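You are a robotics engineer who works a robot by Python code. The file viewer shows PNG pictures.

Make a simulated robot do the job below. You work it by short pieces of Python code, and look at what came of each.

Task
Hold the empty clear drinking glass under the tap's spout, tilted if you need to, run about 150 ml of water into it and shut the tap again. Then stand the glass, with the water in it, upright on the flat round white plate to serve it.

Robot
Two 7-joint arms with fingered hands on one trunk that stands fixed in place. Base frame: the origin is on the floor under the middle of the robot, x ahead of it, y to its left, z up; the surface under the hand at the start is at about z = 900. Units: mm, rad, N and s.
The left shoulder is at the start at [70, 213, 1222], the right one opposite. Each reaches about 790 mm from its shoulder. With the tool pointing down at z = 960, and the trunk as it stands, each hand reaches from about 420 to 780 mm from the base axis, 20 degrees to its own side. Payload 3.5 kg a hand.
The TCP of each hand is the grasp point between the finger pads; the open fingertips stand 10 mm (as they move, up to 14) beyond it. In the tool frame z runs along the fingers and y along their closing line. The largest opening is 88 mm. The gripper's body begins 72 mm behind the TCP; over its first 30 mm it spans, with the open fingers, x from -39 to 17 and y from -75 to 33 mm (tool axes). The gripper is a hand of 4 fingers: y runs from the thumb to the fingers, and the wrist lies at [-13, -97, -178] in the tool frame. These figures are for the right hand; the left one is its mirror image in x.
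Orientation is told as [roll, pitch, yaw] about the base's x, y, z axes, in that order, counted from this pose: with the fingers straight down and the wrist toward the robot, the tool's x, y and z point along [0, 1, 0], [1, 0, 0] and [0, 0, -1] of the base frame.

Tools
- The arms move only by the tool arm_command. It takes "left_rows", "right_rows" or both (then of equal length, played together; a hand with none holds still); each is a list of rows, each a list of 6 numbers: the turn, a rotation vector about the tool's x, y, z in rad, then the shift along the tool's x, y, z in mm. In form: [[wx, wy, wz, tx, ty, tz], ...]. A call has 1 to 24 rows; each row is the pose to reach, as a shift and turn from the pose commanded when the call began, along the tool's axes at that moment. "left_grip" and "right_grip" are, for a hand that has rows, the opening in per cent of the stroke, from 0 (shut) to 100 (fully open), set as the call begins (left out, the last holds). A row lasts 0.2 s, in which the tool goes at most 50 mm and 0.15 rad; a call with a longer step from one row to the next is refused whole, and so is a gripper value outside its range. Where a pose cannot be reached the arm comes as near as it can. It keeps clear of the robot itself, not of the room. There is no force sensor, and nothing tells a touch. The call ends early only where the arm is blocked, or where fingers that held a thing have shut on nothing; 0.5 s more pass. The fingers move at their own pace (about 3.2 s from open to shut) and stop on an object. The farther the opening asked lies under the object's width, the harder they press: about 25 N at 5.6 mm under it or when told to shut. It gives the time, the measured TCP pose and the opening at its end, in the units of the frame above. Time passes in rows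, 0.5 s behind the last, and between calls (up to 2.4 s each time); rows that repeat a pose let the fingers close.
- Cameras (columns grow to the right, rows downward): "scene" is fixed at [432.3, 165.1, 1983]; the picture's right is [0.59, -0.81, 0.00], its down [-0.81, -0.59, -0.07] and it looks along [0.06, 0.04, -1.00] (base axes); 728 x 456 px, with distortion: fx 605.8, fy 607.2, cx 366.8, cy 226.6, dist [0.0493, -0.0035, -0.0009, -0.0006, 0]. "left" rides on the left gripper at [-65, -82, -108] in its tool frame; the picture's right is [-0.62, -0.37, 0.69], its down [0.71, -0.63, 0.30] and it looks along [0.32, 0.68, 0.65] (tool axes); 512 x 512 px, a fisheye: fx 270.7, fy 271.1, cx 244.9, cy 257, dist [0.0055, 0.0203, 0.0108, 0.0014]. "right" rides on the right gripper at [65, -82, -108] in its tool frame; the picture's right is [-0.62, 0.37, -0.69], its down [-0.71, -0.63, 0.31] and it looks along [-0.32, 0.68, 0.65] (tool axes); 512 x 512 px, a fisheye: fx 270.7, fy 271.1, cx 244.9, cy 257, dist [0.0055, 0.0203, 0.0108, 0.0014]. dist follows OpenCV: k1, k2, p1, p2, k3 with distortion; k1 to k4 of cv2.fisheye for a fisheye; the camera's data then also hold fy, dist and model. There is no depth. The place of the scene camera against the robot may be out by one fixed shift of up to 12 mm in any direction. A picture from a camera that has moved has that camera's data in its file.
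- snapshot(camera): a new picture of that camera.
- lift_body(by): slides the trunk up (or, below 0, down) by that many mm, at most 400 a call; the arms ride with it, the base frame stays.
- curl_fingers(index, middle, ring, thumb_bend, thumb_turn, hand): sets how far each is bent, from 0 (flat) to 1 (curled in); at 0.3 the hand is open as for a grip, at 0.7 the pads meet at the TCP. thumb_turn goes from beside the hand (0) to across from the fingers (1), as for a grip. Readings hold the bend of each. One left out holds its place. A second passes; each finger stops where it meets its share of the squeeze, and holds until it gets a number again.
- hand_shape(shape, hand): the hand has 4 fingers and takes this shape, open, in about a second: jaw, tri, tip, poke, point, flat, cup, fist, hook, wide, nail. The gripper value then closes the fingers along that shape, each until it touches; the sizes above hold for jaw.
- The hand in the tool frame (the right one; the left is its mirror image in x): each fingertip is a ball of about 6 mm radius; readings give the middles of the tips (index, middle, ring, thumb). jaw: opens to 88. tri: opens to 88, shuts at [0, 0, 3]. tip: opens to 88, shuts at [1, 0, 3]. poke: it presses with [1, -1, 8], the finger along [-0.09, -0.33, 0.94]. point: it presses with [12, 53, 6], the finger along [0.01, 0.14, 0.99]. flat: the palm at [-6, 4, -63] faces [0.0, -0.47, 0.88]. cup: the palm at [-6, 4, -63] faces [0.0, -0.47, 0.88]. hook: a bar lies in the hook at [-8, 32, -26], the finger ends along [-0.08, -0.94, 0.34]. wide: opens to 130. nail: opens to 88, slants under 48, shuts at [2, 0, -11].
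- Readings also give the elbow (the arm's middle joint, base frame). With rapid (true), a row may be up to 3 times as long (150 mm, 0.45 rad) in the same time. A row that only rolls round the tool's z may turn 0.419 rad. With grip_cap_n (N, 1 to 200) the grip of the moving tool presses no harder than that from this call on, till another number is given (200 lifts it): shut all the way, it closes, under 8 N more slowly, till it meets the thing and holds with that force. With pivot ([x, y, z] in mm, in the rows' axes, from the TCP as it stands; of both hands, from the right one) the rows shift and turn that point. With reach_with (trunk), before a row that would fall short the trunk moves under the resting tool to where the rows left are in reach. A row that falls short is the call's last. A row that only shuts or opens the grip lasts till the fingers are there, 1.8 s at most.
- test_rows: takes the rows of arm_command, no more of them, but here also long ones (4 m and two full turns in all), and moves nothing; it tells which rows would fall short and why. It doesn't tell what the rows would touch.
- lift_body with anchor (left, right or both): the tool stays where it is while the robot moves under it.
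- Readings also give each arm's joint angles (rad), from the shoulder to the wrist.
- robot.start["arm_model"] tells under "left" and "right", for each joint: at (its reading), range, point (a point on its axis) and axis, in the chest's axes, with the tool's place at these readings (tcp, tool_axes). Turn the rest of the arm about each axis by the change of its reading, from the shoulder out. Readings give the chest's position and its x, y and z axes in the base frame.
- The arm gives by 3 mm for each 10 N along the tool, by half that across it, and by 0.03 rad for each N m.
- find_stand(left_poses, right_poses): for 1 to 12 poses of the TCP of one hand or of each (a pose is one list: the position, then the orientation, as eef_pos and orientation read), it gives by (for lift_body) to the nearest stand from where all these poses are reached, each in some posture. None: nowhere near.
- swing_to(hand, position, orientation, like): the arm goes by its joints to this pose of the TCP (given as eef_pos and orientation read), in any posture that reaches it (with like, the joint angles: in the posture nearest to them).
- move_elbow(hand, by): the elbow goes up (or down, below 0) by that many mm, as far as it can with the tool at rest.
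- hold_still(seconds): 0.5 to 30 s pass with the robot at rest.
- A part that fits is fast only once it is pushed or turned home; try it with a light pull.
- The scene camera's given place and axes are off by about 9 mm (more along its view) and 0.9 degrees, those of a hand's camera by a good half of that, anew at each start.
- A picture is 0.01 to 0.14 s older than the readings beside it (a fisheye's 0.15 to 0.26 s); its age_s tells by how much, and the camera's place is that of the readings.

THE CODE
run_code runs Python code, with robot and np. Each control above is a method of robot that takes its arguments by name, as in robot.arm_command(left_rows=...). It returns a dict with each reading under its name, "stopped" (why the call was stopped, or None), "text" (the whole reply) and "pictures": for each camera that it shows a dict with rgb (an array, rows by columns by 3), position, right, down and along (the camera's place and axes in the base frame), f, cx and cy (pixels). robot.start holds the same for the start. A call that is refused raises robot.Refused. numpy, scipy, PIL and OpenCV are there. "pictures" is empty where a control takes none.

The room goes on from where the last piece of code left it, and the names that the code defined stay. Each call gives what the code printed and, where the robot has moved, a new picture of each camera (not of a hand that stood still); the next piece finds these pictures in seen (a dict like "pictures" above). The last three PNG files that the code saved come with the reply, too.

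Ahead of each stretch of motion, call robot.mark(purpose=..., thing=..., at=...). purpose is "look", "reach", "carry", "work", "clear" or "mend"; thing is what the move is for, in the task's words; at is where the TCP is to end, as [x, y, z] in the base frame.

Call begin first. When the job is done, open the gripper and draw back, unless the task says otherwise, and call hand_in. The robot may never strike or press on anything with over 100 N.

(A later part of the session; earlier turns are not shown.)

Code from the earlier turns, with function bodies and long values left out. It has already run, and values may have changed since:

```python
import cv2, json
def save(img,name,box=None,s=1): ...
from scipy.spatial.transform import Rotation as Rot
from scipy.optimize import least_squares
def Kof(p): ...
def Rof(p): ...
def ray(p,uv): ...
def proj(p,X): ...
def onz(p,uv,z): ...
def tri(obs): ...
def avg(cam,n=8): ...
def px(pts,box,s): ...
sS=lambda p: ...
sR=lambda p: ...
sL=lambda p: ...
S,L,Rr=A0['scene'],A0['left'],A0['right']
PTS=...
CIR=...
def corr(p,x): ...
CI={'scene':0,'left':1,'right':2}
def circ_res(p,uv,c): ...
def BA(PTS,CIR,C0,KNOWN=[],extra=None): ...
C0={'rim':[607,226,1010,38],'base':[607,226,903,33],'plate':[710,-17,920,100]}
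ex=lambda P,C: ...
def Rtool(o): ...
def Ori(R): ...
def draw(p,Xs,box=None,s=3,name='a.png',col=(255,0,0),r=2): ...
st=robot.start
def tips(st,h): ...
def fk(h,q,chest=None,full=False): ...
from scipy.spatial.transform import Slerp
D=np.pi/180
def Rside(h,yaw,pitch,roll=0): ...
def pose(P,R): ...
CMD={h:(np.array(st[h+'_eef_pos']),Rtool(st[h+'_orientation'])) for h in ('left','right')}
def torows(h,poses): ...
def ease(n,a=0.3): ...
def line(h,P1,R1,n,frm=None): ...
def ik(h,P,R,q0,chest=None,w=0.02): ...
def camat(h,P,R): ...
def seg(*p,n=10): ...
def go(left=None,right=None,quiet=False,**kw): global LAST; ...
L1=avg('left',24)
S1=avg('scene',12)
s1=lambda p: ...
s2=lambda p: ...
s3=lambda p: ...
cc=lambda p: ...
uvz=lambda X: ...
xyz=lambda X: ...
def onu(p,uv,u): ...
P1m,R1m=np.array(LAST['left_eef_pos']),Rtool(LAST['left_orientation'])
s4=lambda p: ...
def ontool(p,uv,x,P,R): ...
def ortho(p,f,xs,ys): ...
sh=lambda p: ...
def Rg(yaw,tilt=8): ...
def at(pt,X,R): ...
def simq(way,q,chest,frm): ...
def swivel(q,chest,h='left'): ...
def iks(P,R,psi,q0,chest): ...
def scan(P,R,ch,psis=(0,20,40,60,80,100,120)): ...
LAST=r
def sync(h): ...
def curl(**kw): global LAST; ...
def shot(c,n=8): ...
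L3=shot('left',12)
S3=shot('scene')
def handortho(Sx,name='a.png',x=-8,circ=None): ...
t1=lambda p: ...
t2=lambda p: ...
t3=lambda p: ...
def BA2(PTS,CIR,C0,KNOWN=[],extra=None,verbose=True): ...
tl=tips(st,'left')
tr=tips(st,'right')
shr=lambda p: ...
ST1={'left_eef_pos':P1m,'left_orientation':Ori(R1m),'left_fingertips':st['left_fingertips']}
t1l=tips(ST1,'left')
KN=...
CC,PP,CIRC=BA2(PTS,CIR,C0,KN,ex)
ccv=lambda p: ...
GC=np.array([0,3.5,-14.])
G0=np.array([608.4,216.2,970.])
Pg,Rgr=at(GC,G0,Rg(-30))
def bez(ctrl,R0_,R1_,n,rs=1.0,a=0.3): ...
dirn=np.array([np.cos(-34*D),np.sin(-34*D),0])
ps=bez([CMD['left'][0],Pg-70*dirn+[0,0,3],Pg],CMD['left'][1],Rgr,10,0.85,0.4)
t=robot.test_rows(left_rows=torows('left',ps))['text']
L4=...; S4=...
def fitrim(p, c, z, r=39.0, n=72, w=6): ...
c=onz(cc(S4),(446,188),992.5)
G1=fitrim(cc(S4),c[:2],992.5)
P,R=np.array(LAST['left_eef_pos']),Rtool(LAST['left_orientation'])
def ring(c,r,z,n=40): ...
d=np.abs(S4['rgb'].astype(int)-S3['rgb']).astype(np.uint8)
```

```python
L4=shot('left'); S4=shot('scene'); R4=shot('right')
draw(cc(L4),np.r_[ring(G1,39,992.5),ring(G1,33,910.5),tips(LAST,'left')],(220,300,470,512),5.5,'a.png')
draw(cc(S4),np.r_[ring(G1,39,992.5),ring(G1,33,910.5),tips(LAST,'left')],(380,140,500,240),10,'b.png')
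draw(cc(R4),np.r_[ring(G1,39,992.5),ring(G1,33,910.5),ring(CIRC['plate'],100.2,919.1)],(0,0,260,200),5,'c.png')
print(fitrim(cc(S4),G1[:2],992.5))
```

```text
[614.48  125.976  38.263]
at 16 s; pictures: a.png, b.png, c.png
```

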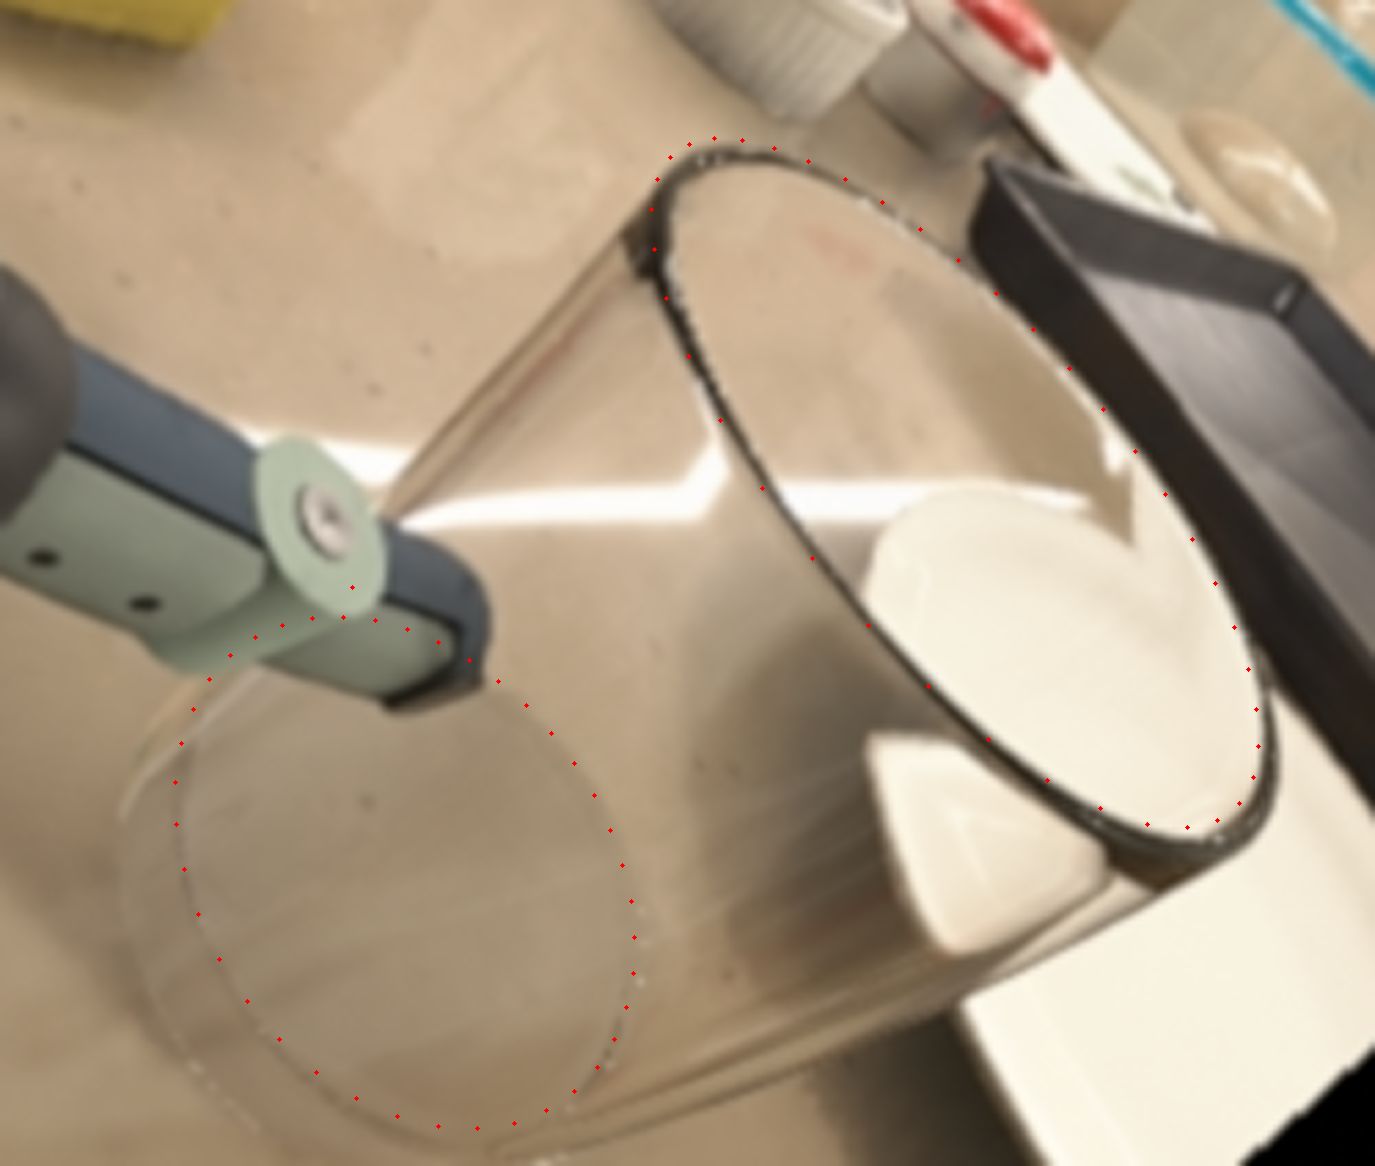

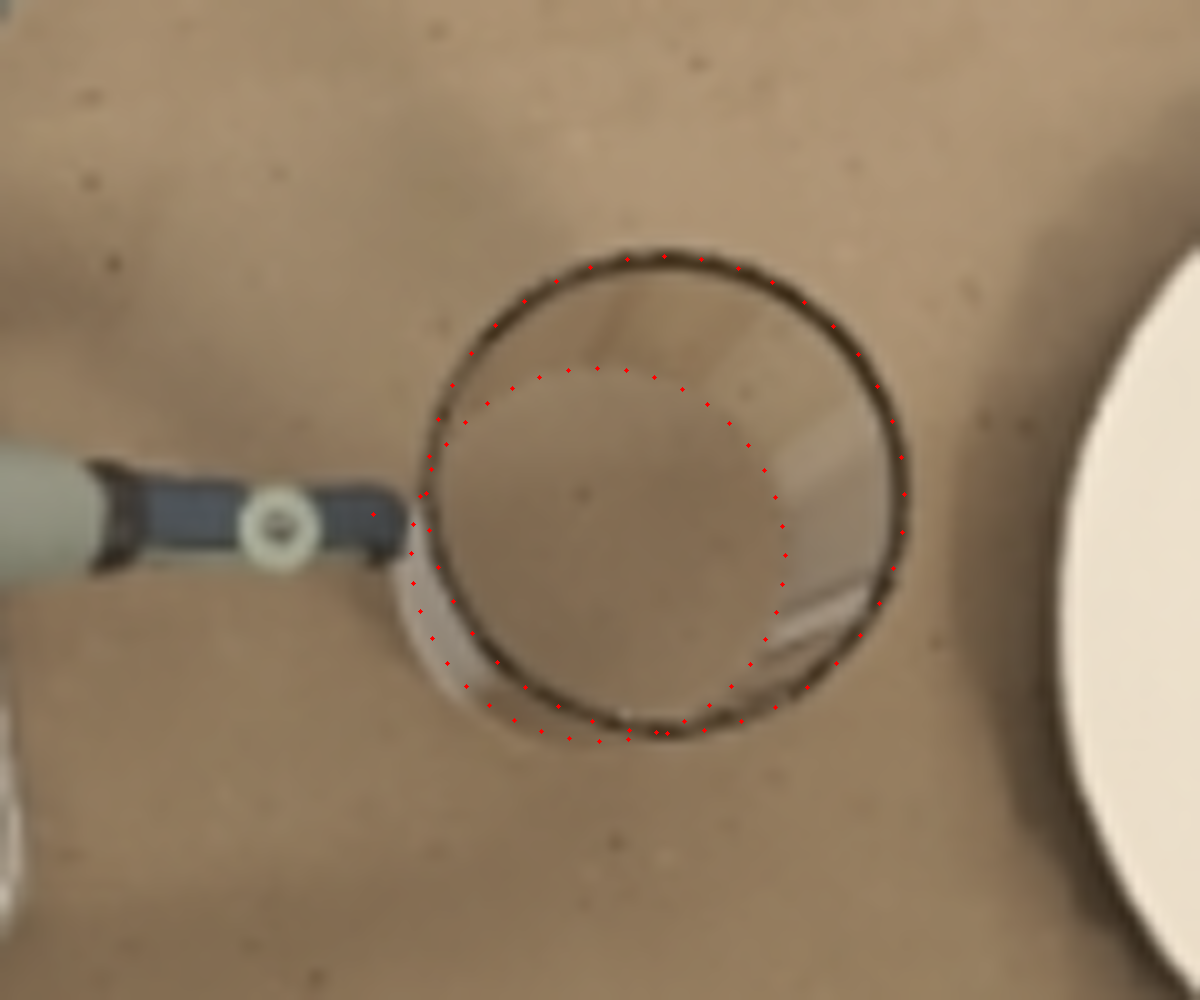

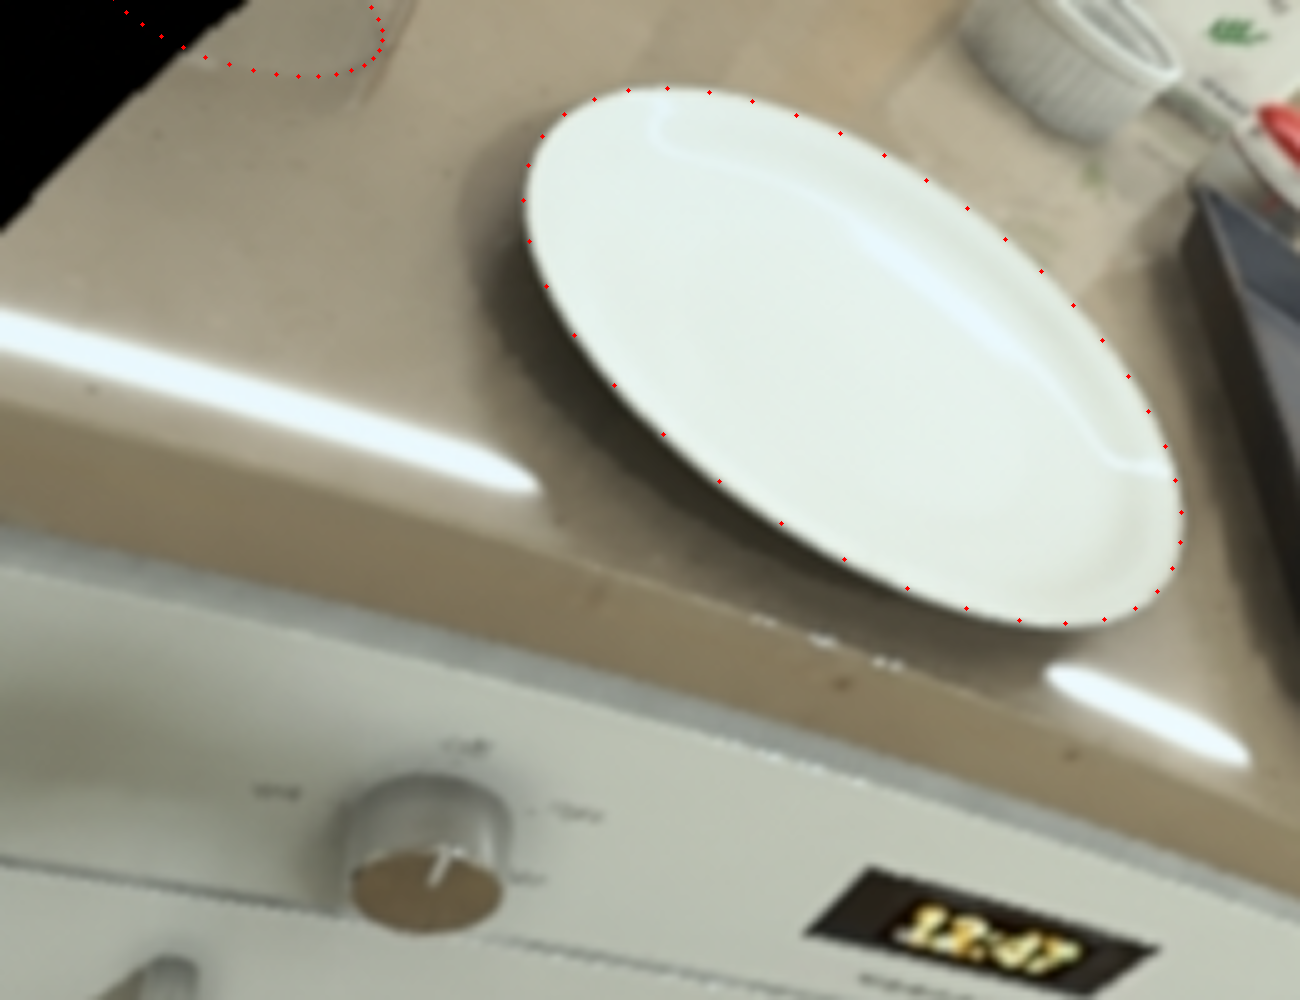

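```python
G1c=np.array([614.3,125.5,970.])
R2=Rg(-40); Pg2,_=at(GC,G1c,R2)
dz_=np.array([np.cos(-40*D),np.sin(-40*D),0]); Ppre=Pg2-58*dz_
Pc=CMD['left'][0]
ps=bez([Pc,Pc+[-20,22,0],Ppre+[-32,38,0],Ppre],CMD['left'][1],R2,9,1.0,0.3)
for P,R in ps:
    T=P+np.array(LAST['left_fingertips'])@R.T
    print(P.round(),(np.linalg.norm(T[:,:2]-G1c[:2],axis=1)-44.5).round(),(P+R@[13,-97,-178]).round())
print(robot.test_rows(left_rows=torows('left',ps))['text'])
q=np.array(LAST['left_joint angles']); ch=np.array(LAST['chest position'])
for P,R in ps: q,e=iks(P,R,15,q,ch); print(q.round(2))
```

```text
[617. 208. 968.] [112.  98.  99.   2.] [414. 214. 972.]
[609. 212. 968.] [115. 100. 102.  11.] [406. 221. 972.]
[594. 211. 968.] [112.  97.  99.  21.] [392. 226. 972.]
[581. 203. 968.] [103.  87.  90.  29.] [379. 223. 972.]
[571. 190. 968.] [89. 74. 77. 34.] [370. 216. 972.]
[568. 175. 968.] [73. 57. 61. 35.] [368. 206. 972.]
[572. 161. 968.] [58. 41. 45. 32.] [372. 197. 972.]
[577. 153. 968.] [49. 33. 37. 28.] [378. 193. 972.]
[578. 151. 968.] [47. 32. 35. 27.] [379. 192. 972.]
every row is in reach
left fingertips at the last pose, as now bent (base frame): [[616.0, 217.0, 983.0], [618.0, 200.0, 962.0], [612.0, 204.0, 948.0], [543.0, 113.0, 956.0]]
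[2.41 0.23 0.25 2.08 0.44 1.16 1.52]
[2.44 0.25 0.19 2.12 0.28 1.18 1.41]
[2.47 0.26 0.11 2.18 0.08 1.21 1.25]
[ 2.49  0.25  0.07  2.23 -0.1   1.24  1.11]
[ 2.49  0.24  0.05  2.26 -0.2   1.26  1.03]
[ 2.49  0.22  0.09  2.27 -0.16  1.27  1.07]
[ 2.48  0.2   0.14  2.25 -0.08  1.26  1.13]
[ 2.47  0.19  0.15  2.23 -0.08  1.24  1.13]
[ 2.47  0.19  0.15  2.22 -0.08  1.24  1.13]
at 16 s; pictures: scene
```

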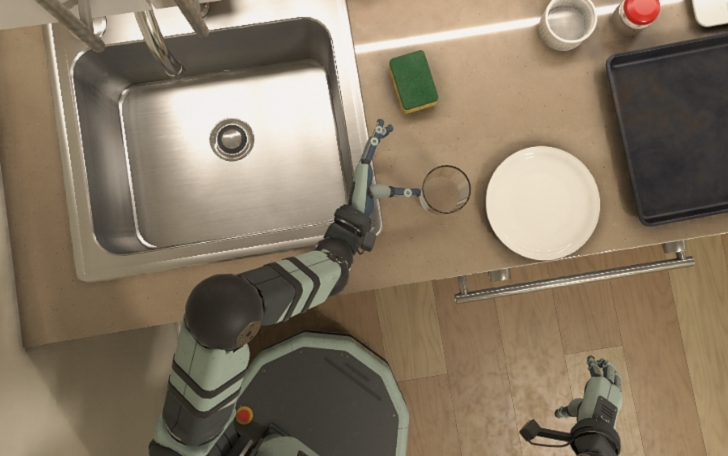

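```python
robot.mark(purpose='mend',thing='empty clear drinking glass',at=[float(v) for v in Ppre])
r=go(left=ps); print(r['left_bend'],r['left_fingertips'])
S5=shot('scene'); L5=shot('left'); G=fitrim(cc(S5),G1[:2],992.5); print(G)
def cur(): return np.array(LAST['left_eef_pos']),Rtool(LAST['left_orientation'])
P,R=cur(); print('in tool',R.T@(np.r_[G[:2],970]-P))
handortho(S5,circ=(3.5,-14,39))
draw(cc(L5),np.r_[ring(G,39,992.5),ring(G,33,910.5),tips(LAST,'left')],(150,180,450,480),4.5,'b.png')
```

```text
left t 17.7 pos [576.3, 150.8, 966.7] err [-2.  -0.4 -1.3] [-0.004  0.004 -0.003] gap 118.3 q [2.487, -0.007, 0.096, 2.224, 0.096, 1.237, 1.491] elbow [270.7, 206.6, 1250.1] chest [3.4, -0.6, 1032.0]
[0.04, 0.2, 0.2, 0.17, 1.0] [[-8.8, 75.6, -15.1], [8.8, 64.3, 0.0], [24.0, 62.5, -4.6], [0.1, -56.2, -1.0]]
[614.503 125.919  38.212]
in tool [-8.727  5.965 44.471]
at 18 s; pictures: scene, left, a.png, b.png
```

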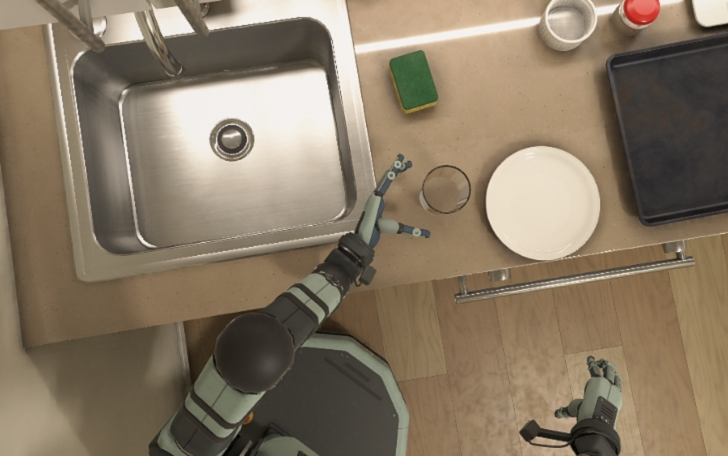

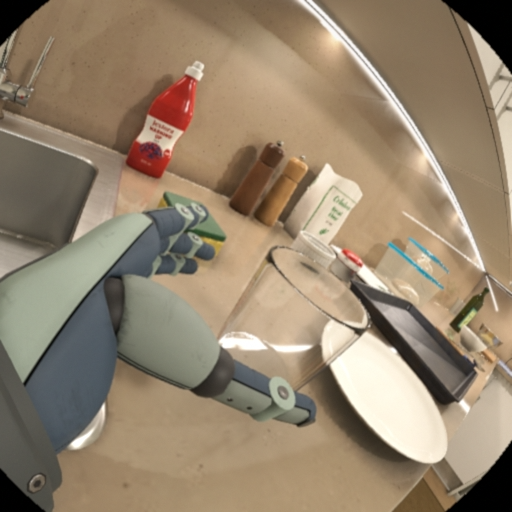

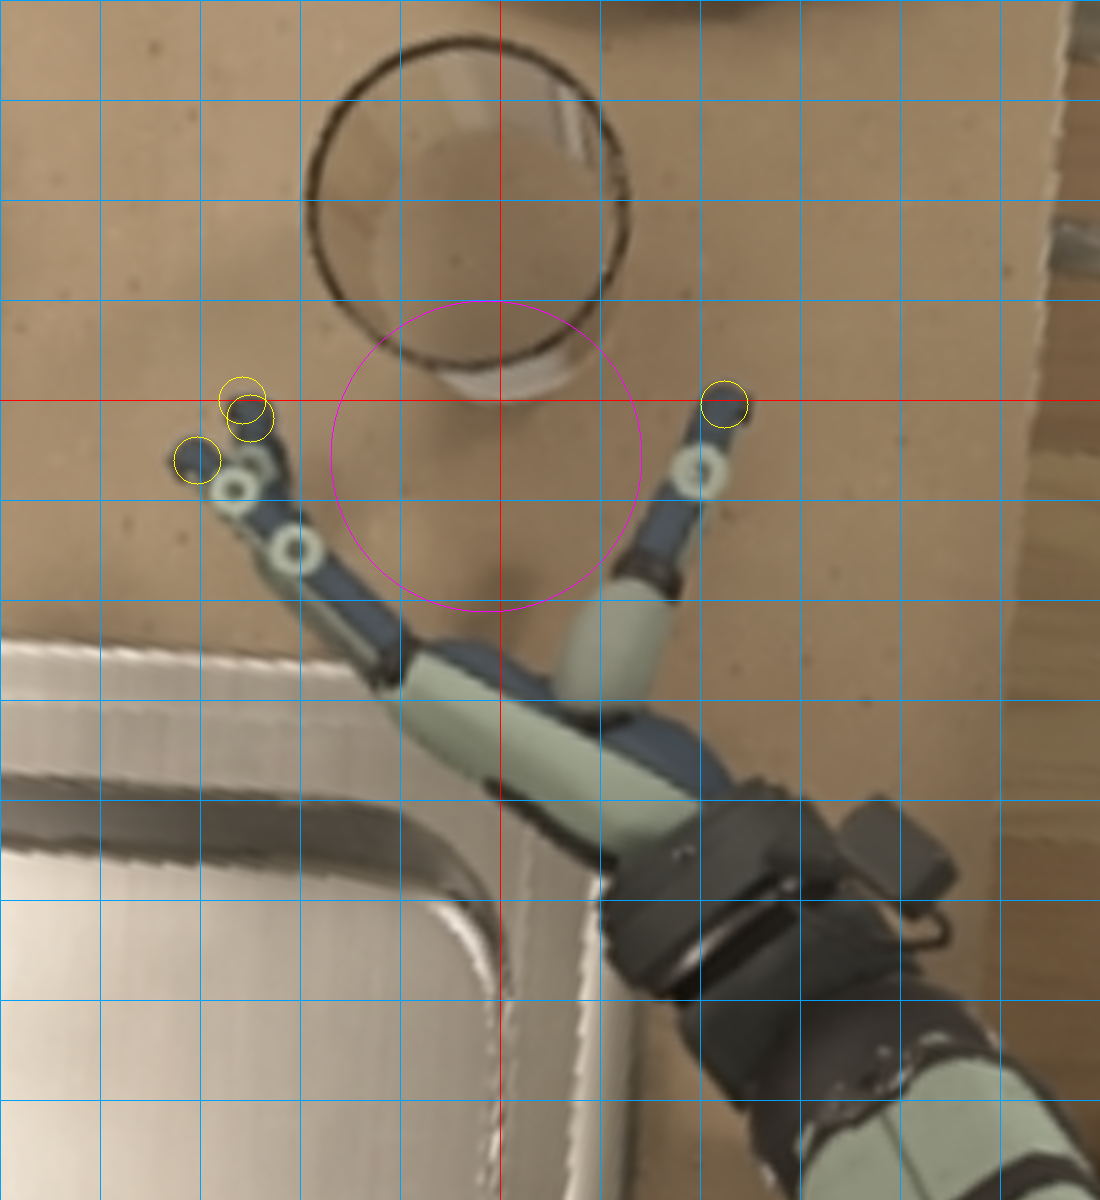

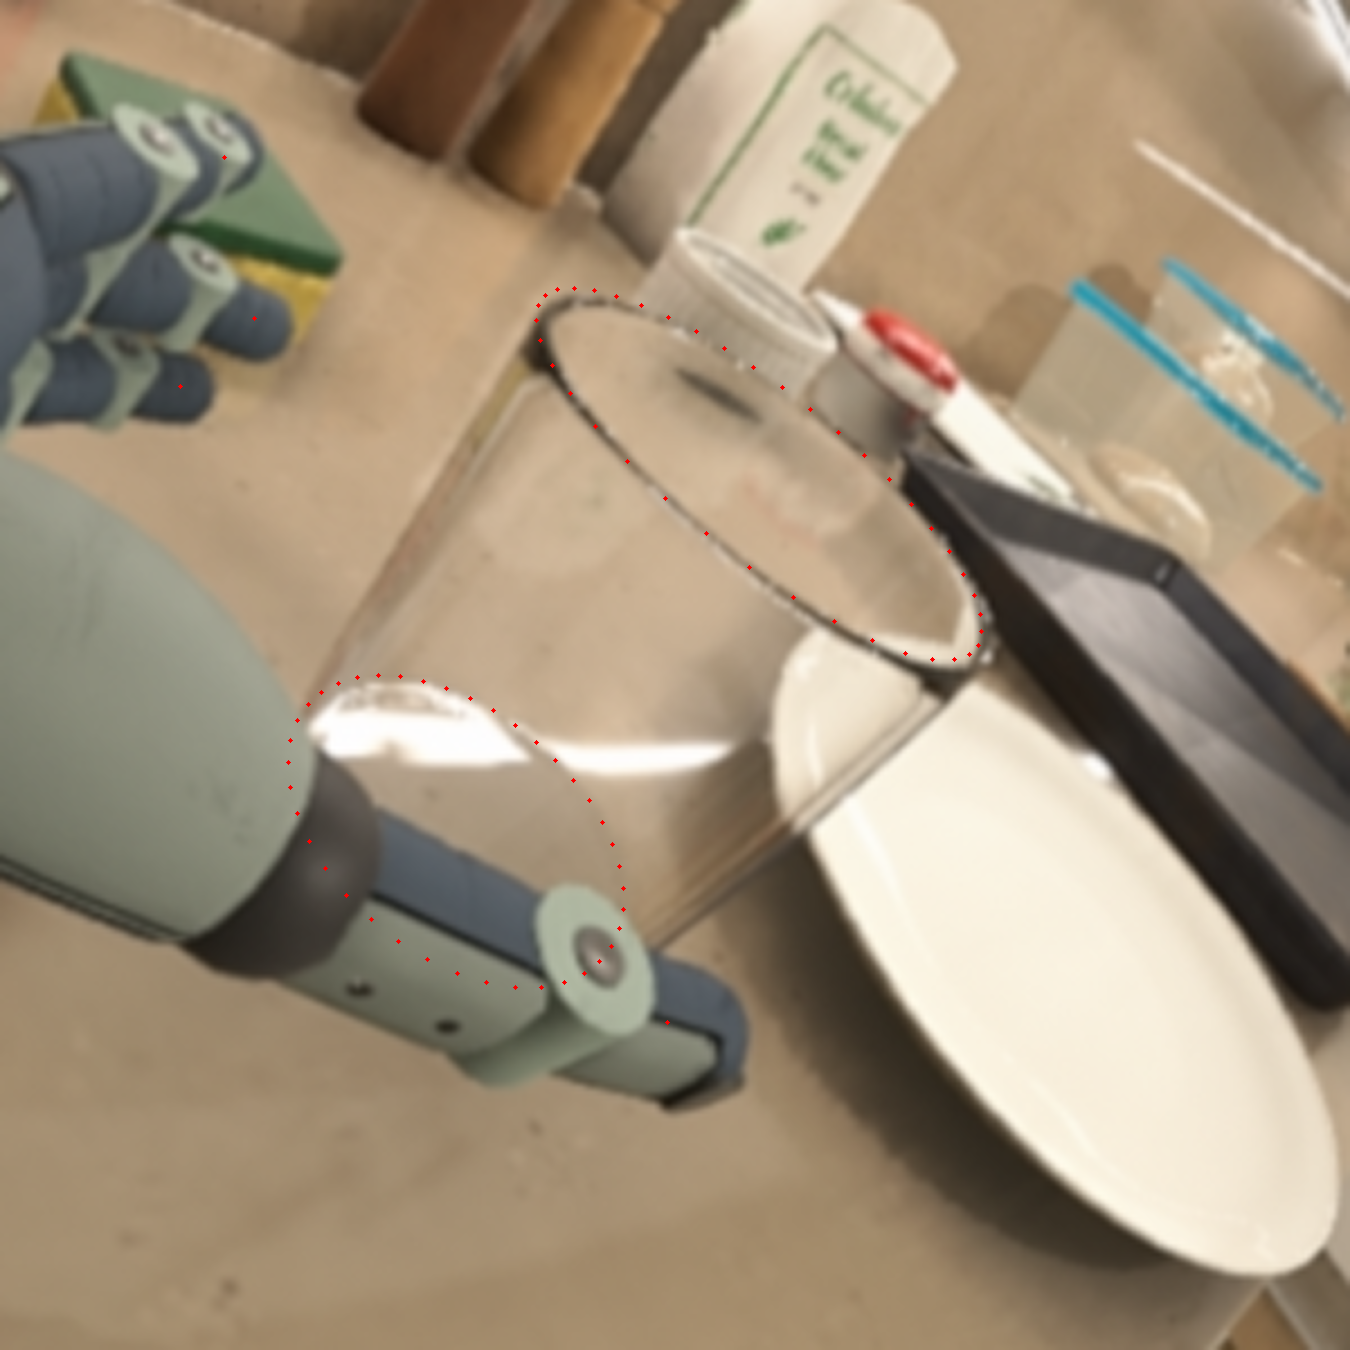

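```python
Pt=Pg2+[1.8,0.5,1.0]
robot.mark(purpose='reach',thing='empty clear drinking glass',at=[float(v) for v in Pg2])
r=go(left=line('left',Pt,R2,6)); print(r['left_bend'],r['left_fingertips'])
S6=shot('scene'); L6=shot('left'); G=fitrim(cc(S6),G1[:2],992.5); print(G)
P,R=cur(); print('in tool',R.T@(np.r_[G[:2],970]-P))
handortho(S6,circ=(3.5,-14,39))
draw(cc(L6),np.r_[ring(G,39,992.5),ring(G,33,910.5),tips(LAST,'left')],(100,130,400,430),4.5,'b.png')
```

```text
left t 19.4 pos [623.5, 112.3, 967.2] err [-1.  -2.1 -1.8] [-0.004  0.004 -0.003] gap 118.3 q [2.375, 0.077, 0.326, 2.016, 0.353, 1.121, 1.497] elbow [295.5, 224.5, 1225.6] chest [1.7, -2.1, 1031.9]
[0.04, 0.2, 0.2, 0.17, 1.0] [[-8.8, 75.6, -15.1], [8.8, 64.3, 0.0], [24.0, 62.5, -4.6], [0.1, -56.2, -1.0]]
[614.557 125.968  38.226]
in tool [ -0.534   4.759 -15.865]
at 19 s; pictures: scene, left, a.png, b.png
```

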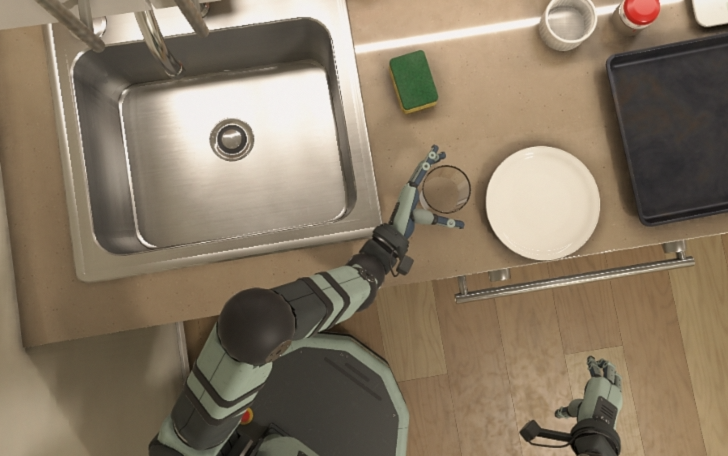

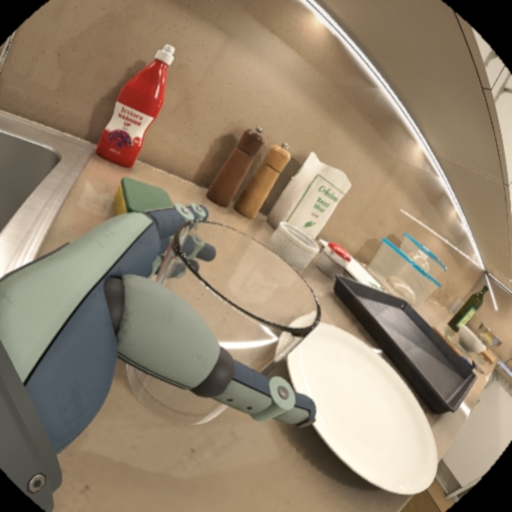

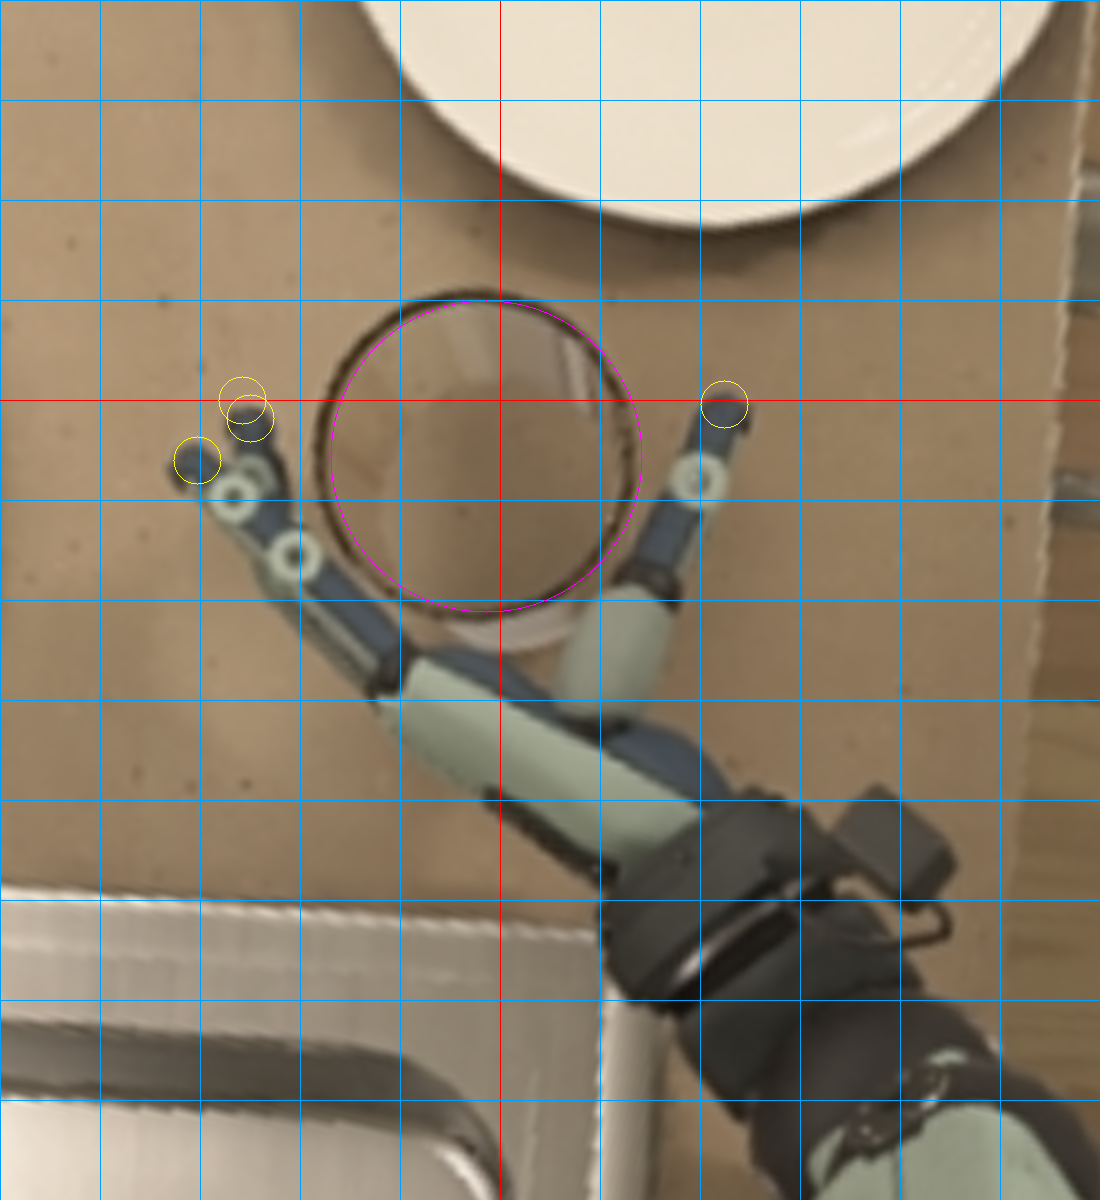

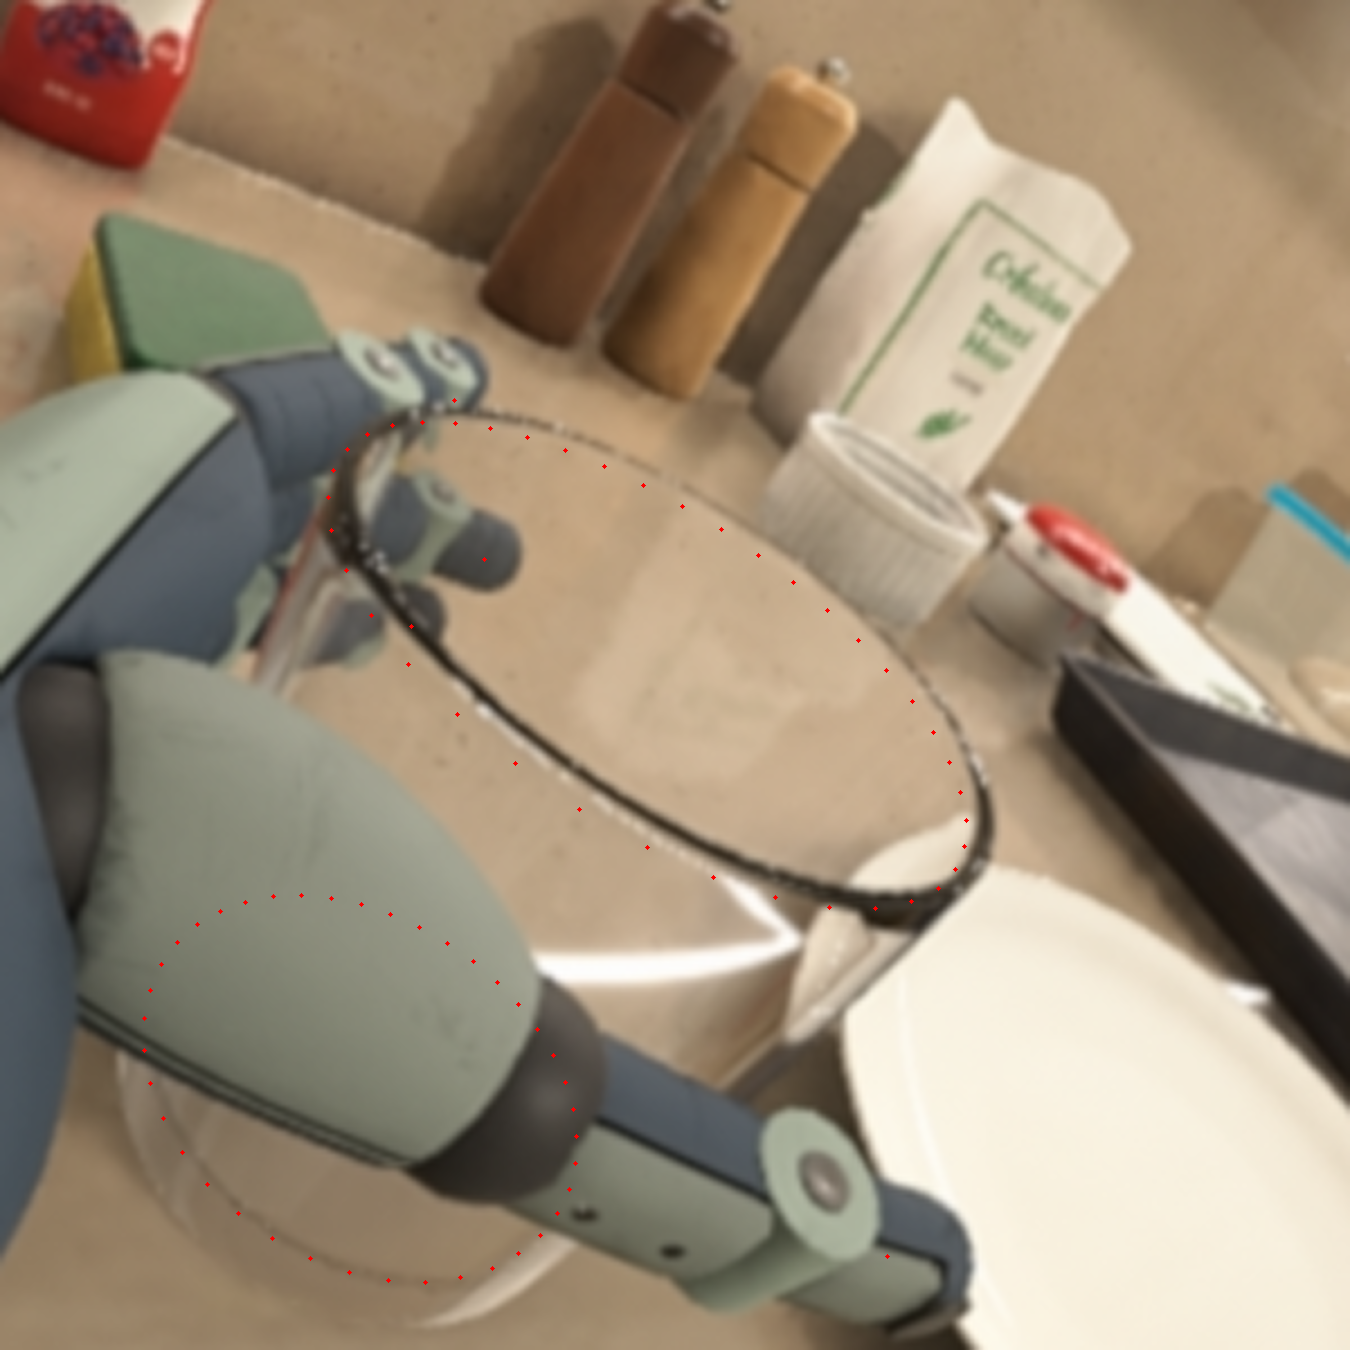

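```python
r=curl(index=0.0,middle=0.6,ring=0.6,thumb_bend=0.42)
S7=shot('scene'); L7=shot('left'); G=fitrim(cc(S7),G1[:2],992.5); print(G)
P,R=cur(); print('in tool',R.T@(np.r_[G[:2],970]-P))
handortho(S7,circ=(3.5,-14,39))
draw(cc(L7),np.r_[ring(G,39,992.5),ring(G,33,910.5),tips(LAST,'left')],(100,130,400,430),4.5,'b.png')
print(r['text'])
```

```text
t 20.6 [623.5, 112.4, 967.5] bend [0.0, 0.46, 0.46, 0.38, 0.99] tips [[-10.0, 81.6, -22.0], [10.1, 31.8, 5.8], [24.4, 31.3, 2.8], [4.9, -48.8, 0.5]] gap 118.7 None
[609.014 119.572  38.221]
in tool [ -0.71   -3.765 -15.901]
clock: 20.6
left_eef_pos: [623.5, 112.4, 967.5]
left_orientation: [-1.443, -0.06, 0.866]
left_finger_gap: 118.7
left_shape: fingers
left_bend: [0.0, 0.46, 0.46, 0.38, 0.99]
left_fingertips: [[-10.0, 81.6, -22.0], [10.1, 31.8, 5.8], [24.4, 31.3, 2.8], [4.9, -48.8, 0.5]]
left_joint angles: [2.375, 0.075, 0.326, 2.016, 0.353, 1.126, 1.497]
left_elbow: [293.6, 225.8, 1224.7]
right_eef_pos: [478.8, -226.3, 984.8]
right_orientation: [0.0, 0.003, 0.001]
right_finger_gap: 87.6
right_shape: jaw
right_bend: [0.3, 0.3, 0.3, 0.3, 0.97]
right_fingertips: [[4.9, 49.5, 2.5], [-8.2, 49.6, 2.5], [-23.6, 50.1, -0.3], [-0.4, -49.6, 1.4]]
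right_joint angles: [2.569, 0.841, 1.047, 2.065, 1.237, -0.086, -0.396]
right_elbow: [198.2, -416.8, 1204.8]
trunk travel left (down, up): [-595.0, 245.0]
chest position: [1.7, -2.1, 1031.9]
chest axes: [[1.0, 0.0, -0.0029], [0.0, 1.0, 0.0006], [0.0029, -0.0006, 1.0]]
at 21 s; pictures: scene, a.png, b.png
```

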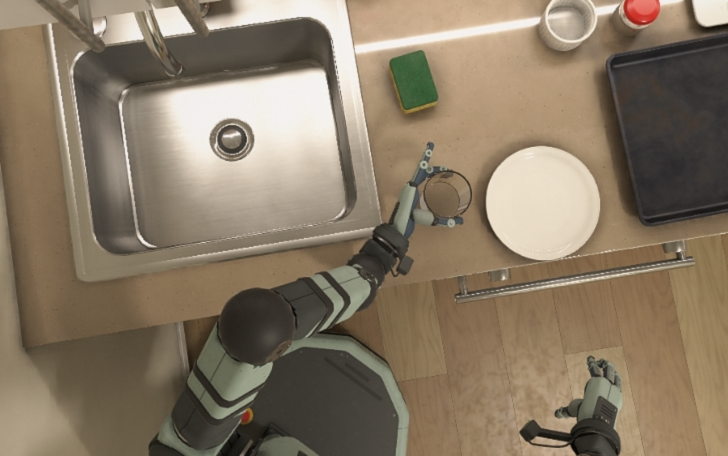

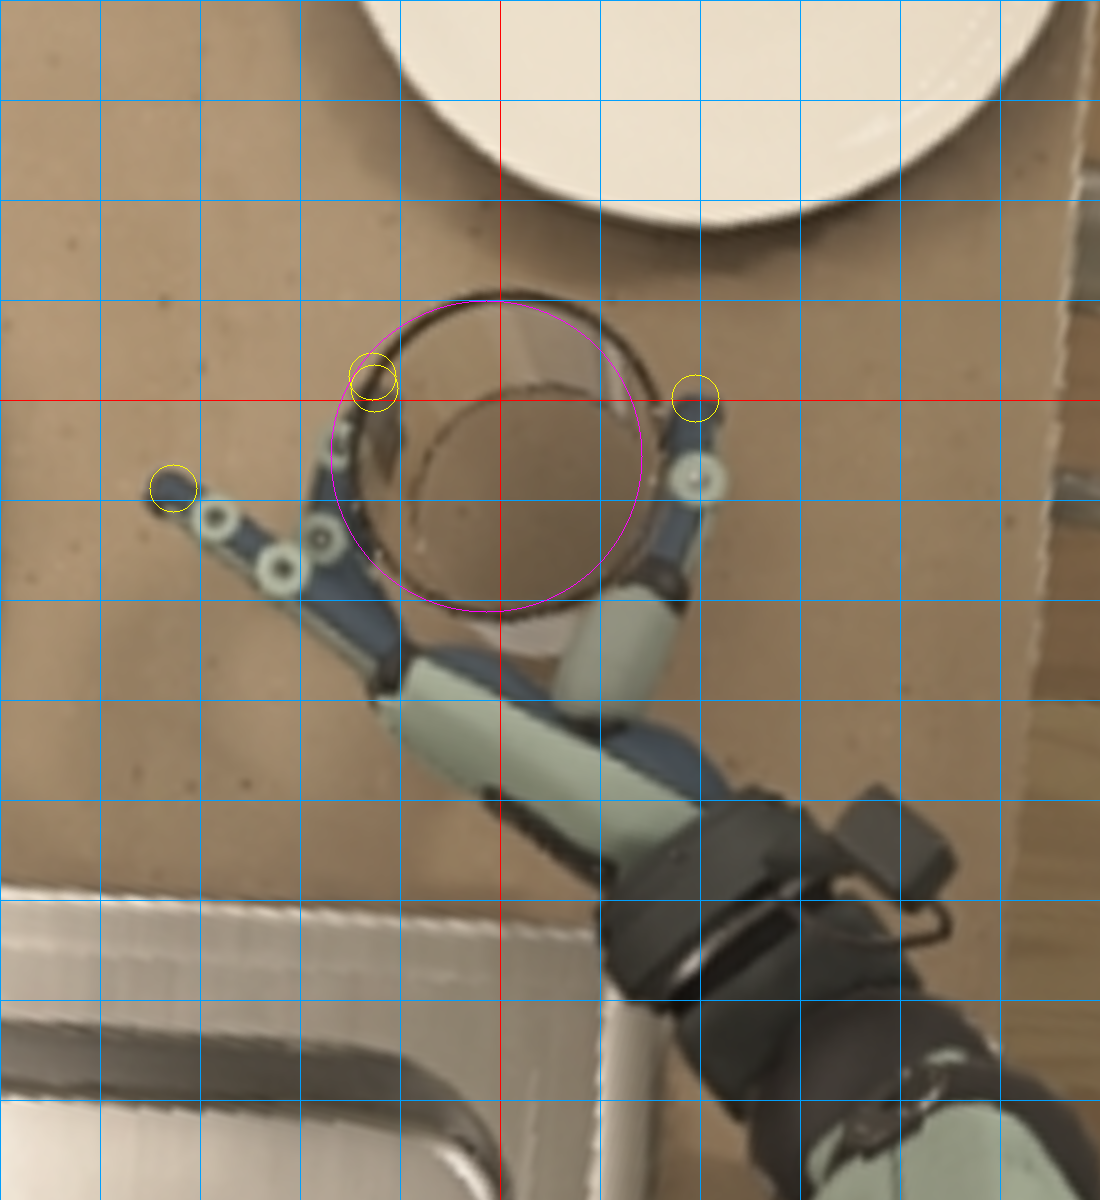

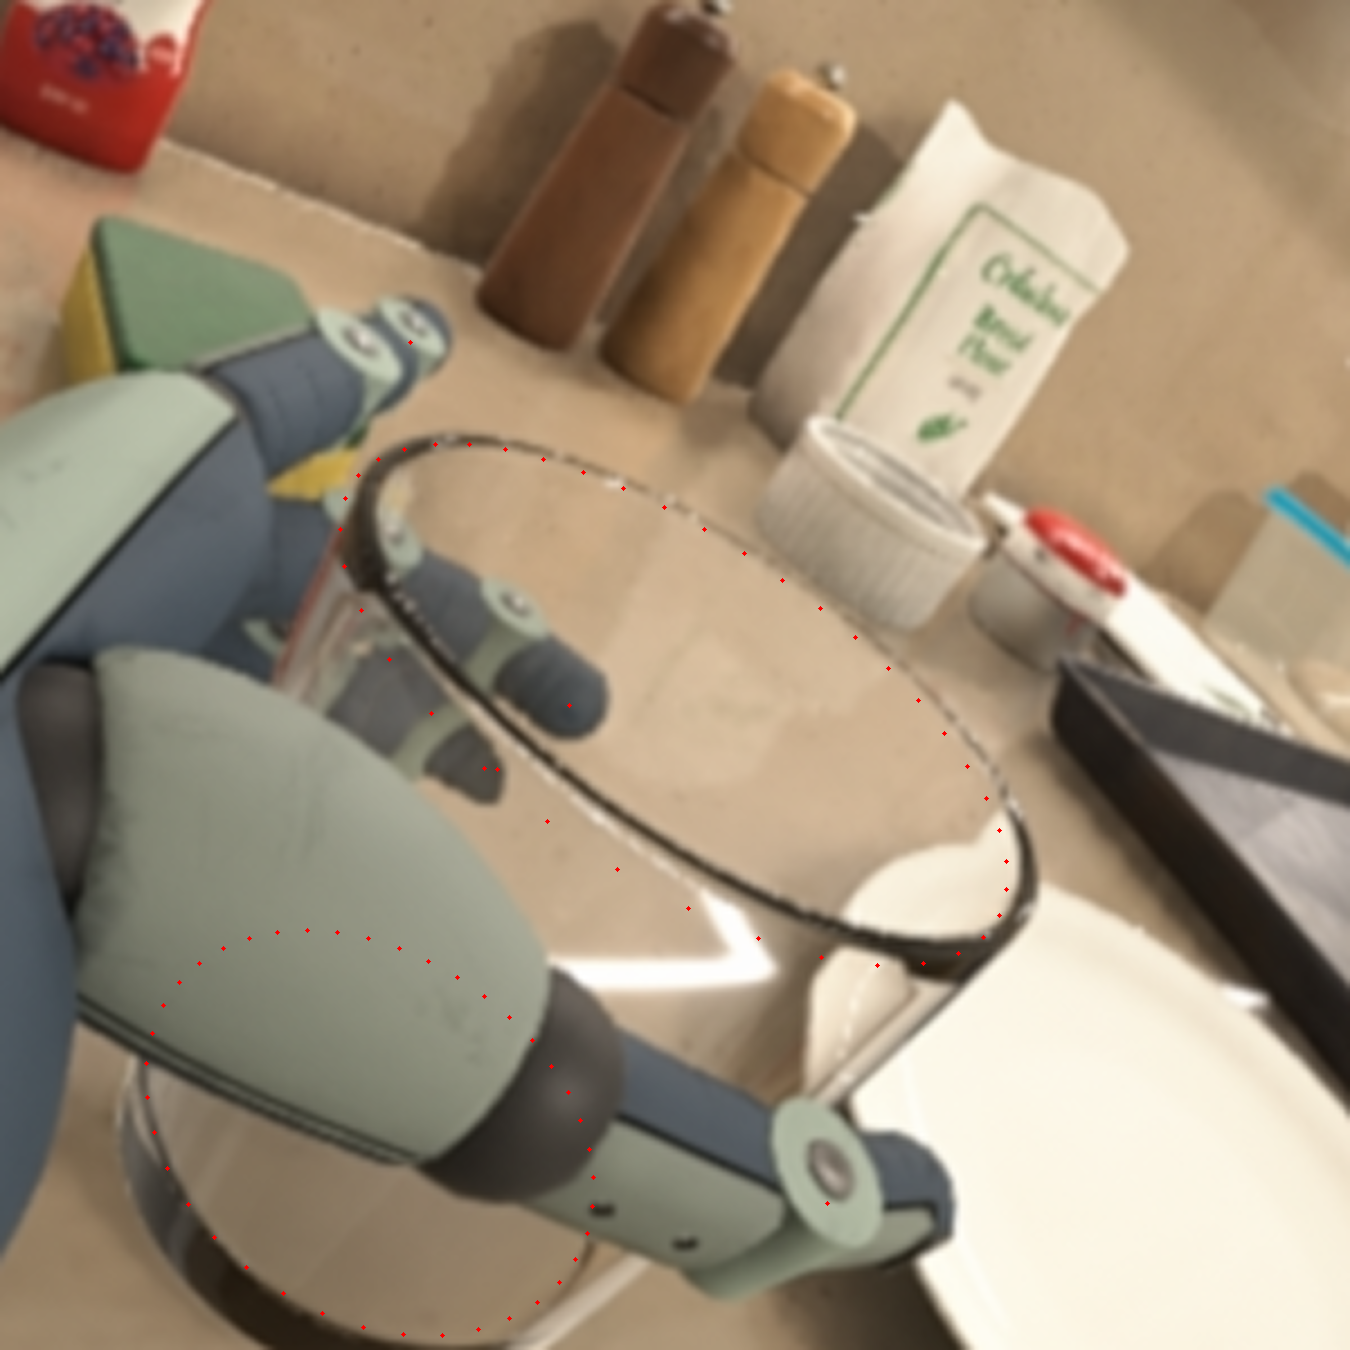

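```python
GC=np.array([-0.7,-4,-14.5]); IT=np.array([-10,81.6,-22.])
PICK=cur(); PICKCMD=CMD['left']
Pc=CMD['left'][0]
Pl,Rl=at(GC,[603,150,1015],Rg(-37))
robot.mark(purpose='carry',thing='empty clear drinking glass',at=[float(v) for v in at(GC,xyz([738,25,1048]),Rg(-2))[0]])
r=go(left=bez([Pc,Pc+[0,0,36],Pl],CMD['left'][1],Rl,6)); print(r['left_bend'],r['left_fingertips'])
S8=shot('scene'); L8=shot('left')
handortho(S8,circ=(-4,-14.5,39))
save(np.hstack([L7['rgb'][180:450,110:350],L8['rgb'][180:450,110:350]]),'b.png',None,3)
```

```text
left t 22.1 pos [616.2, 146.1, 1012.7] err [-0.7  1.4 -0. ] [-0.005 -0.001 -0.005] gap 116.9 q [2.524, 0.161, 0.312, 2.086, 0.368, 1.045, 1.475] elbow [260.0, 251.6, 1257.5] chest [1.9, -1.7, 1031.9]
[0.0, 0.46, 0.47, 0.38, 0.98] [[-10.0, 81.6, -22.0], [10.9, 30.8, 5.3], [24.5, 31.5, 2.4], [3.1, -46.6, -0.5]]
at 22 s; pictures: scene, left, a.png, b.png
```

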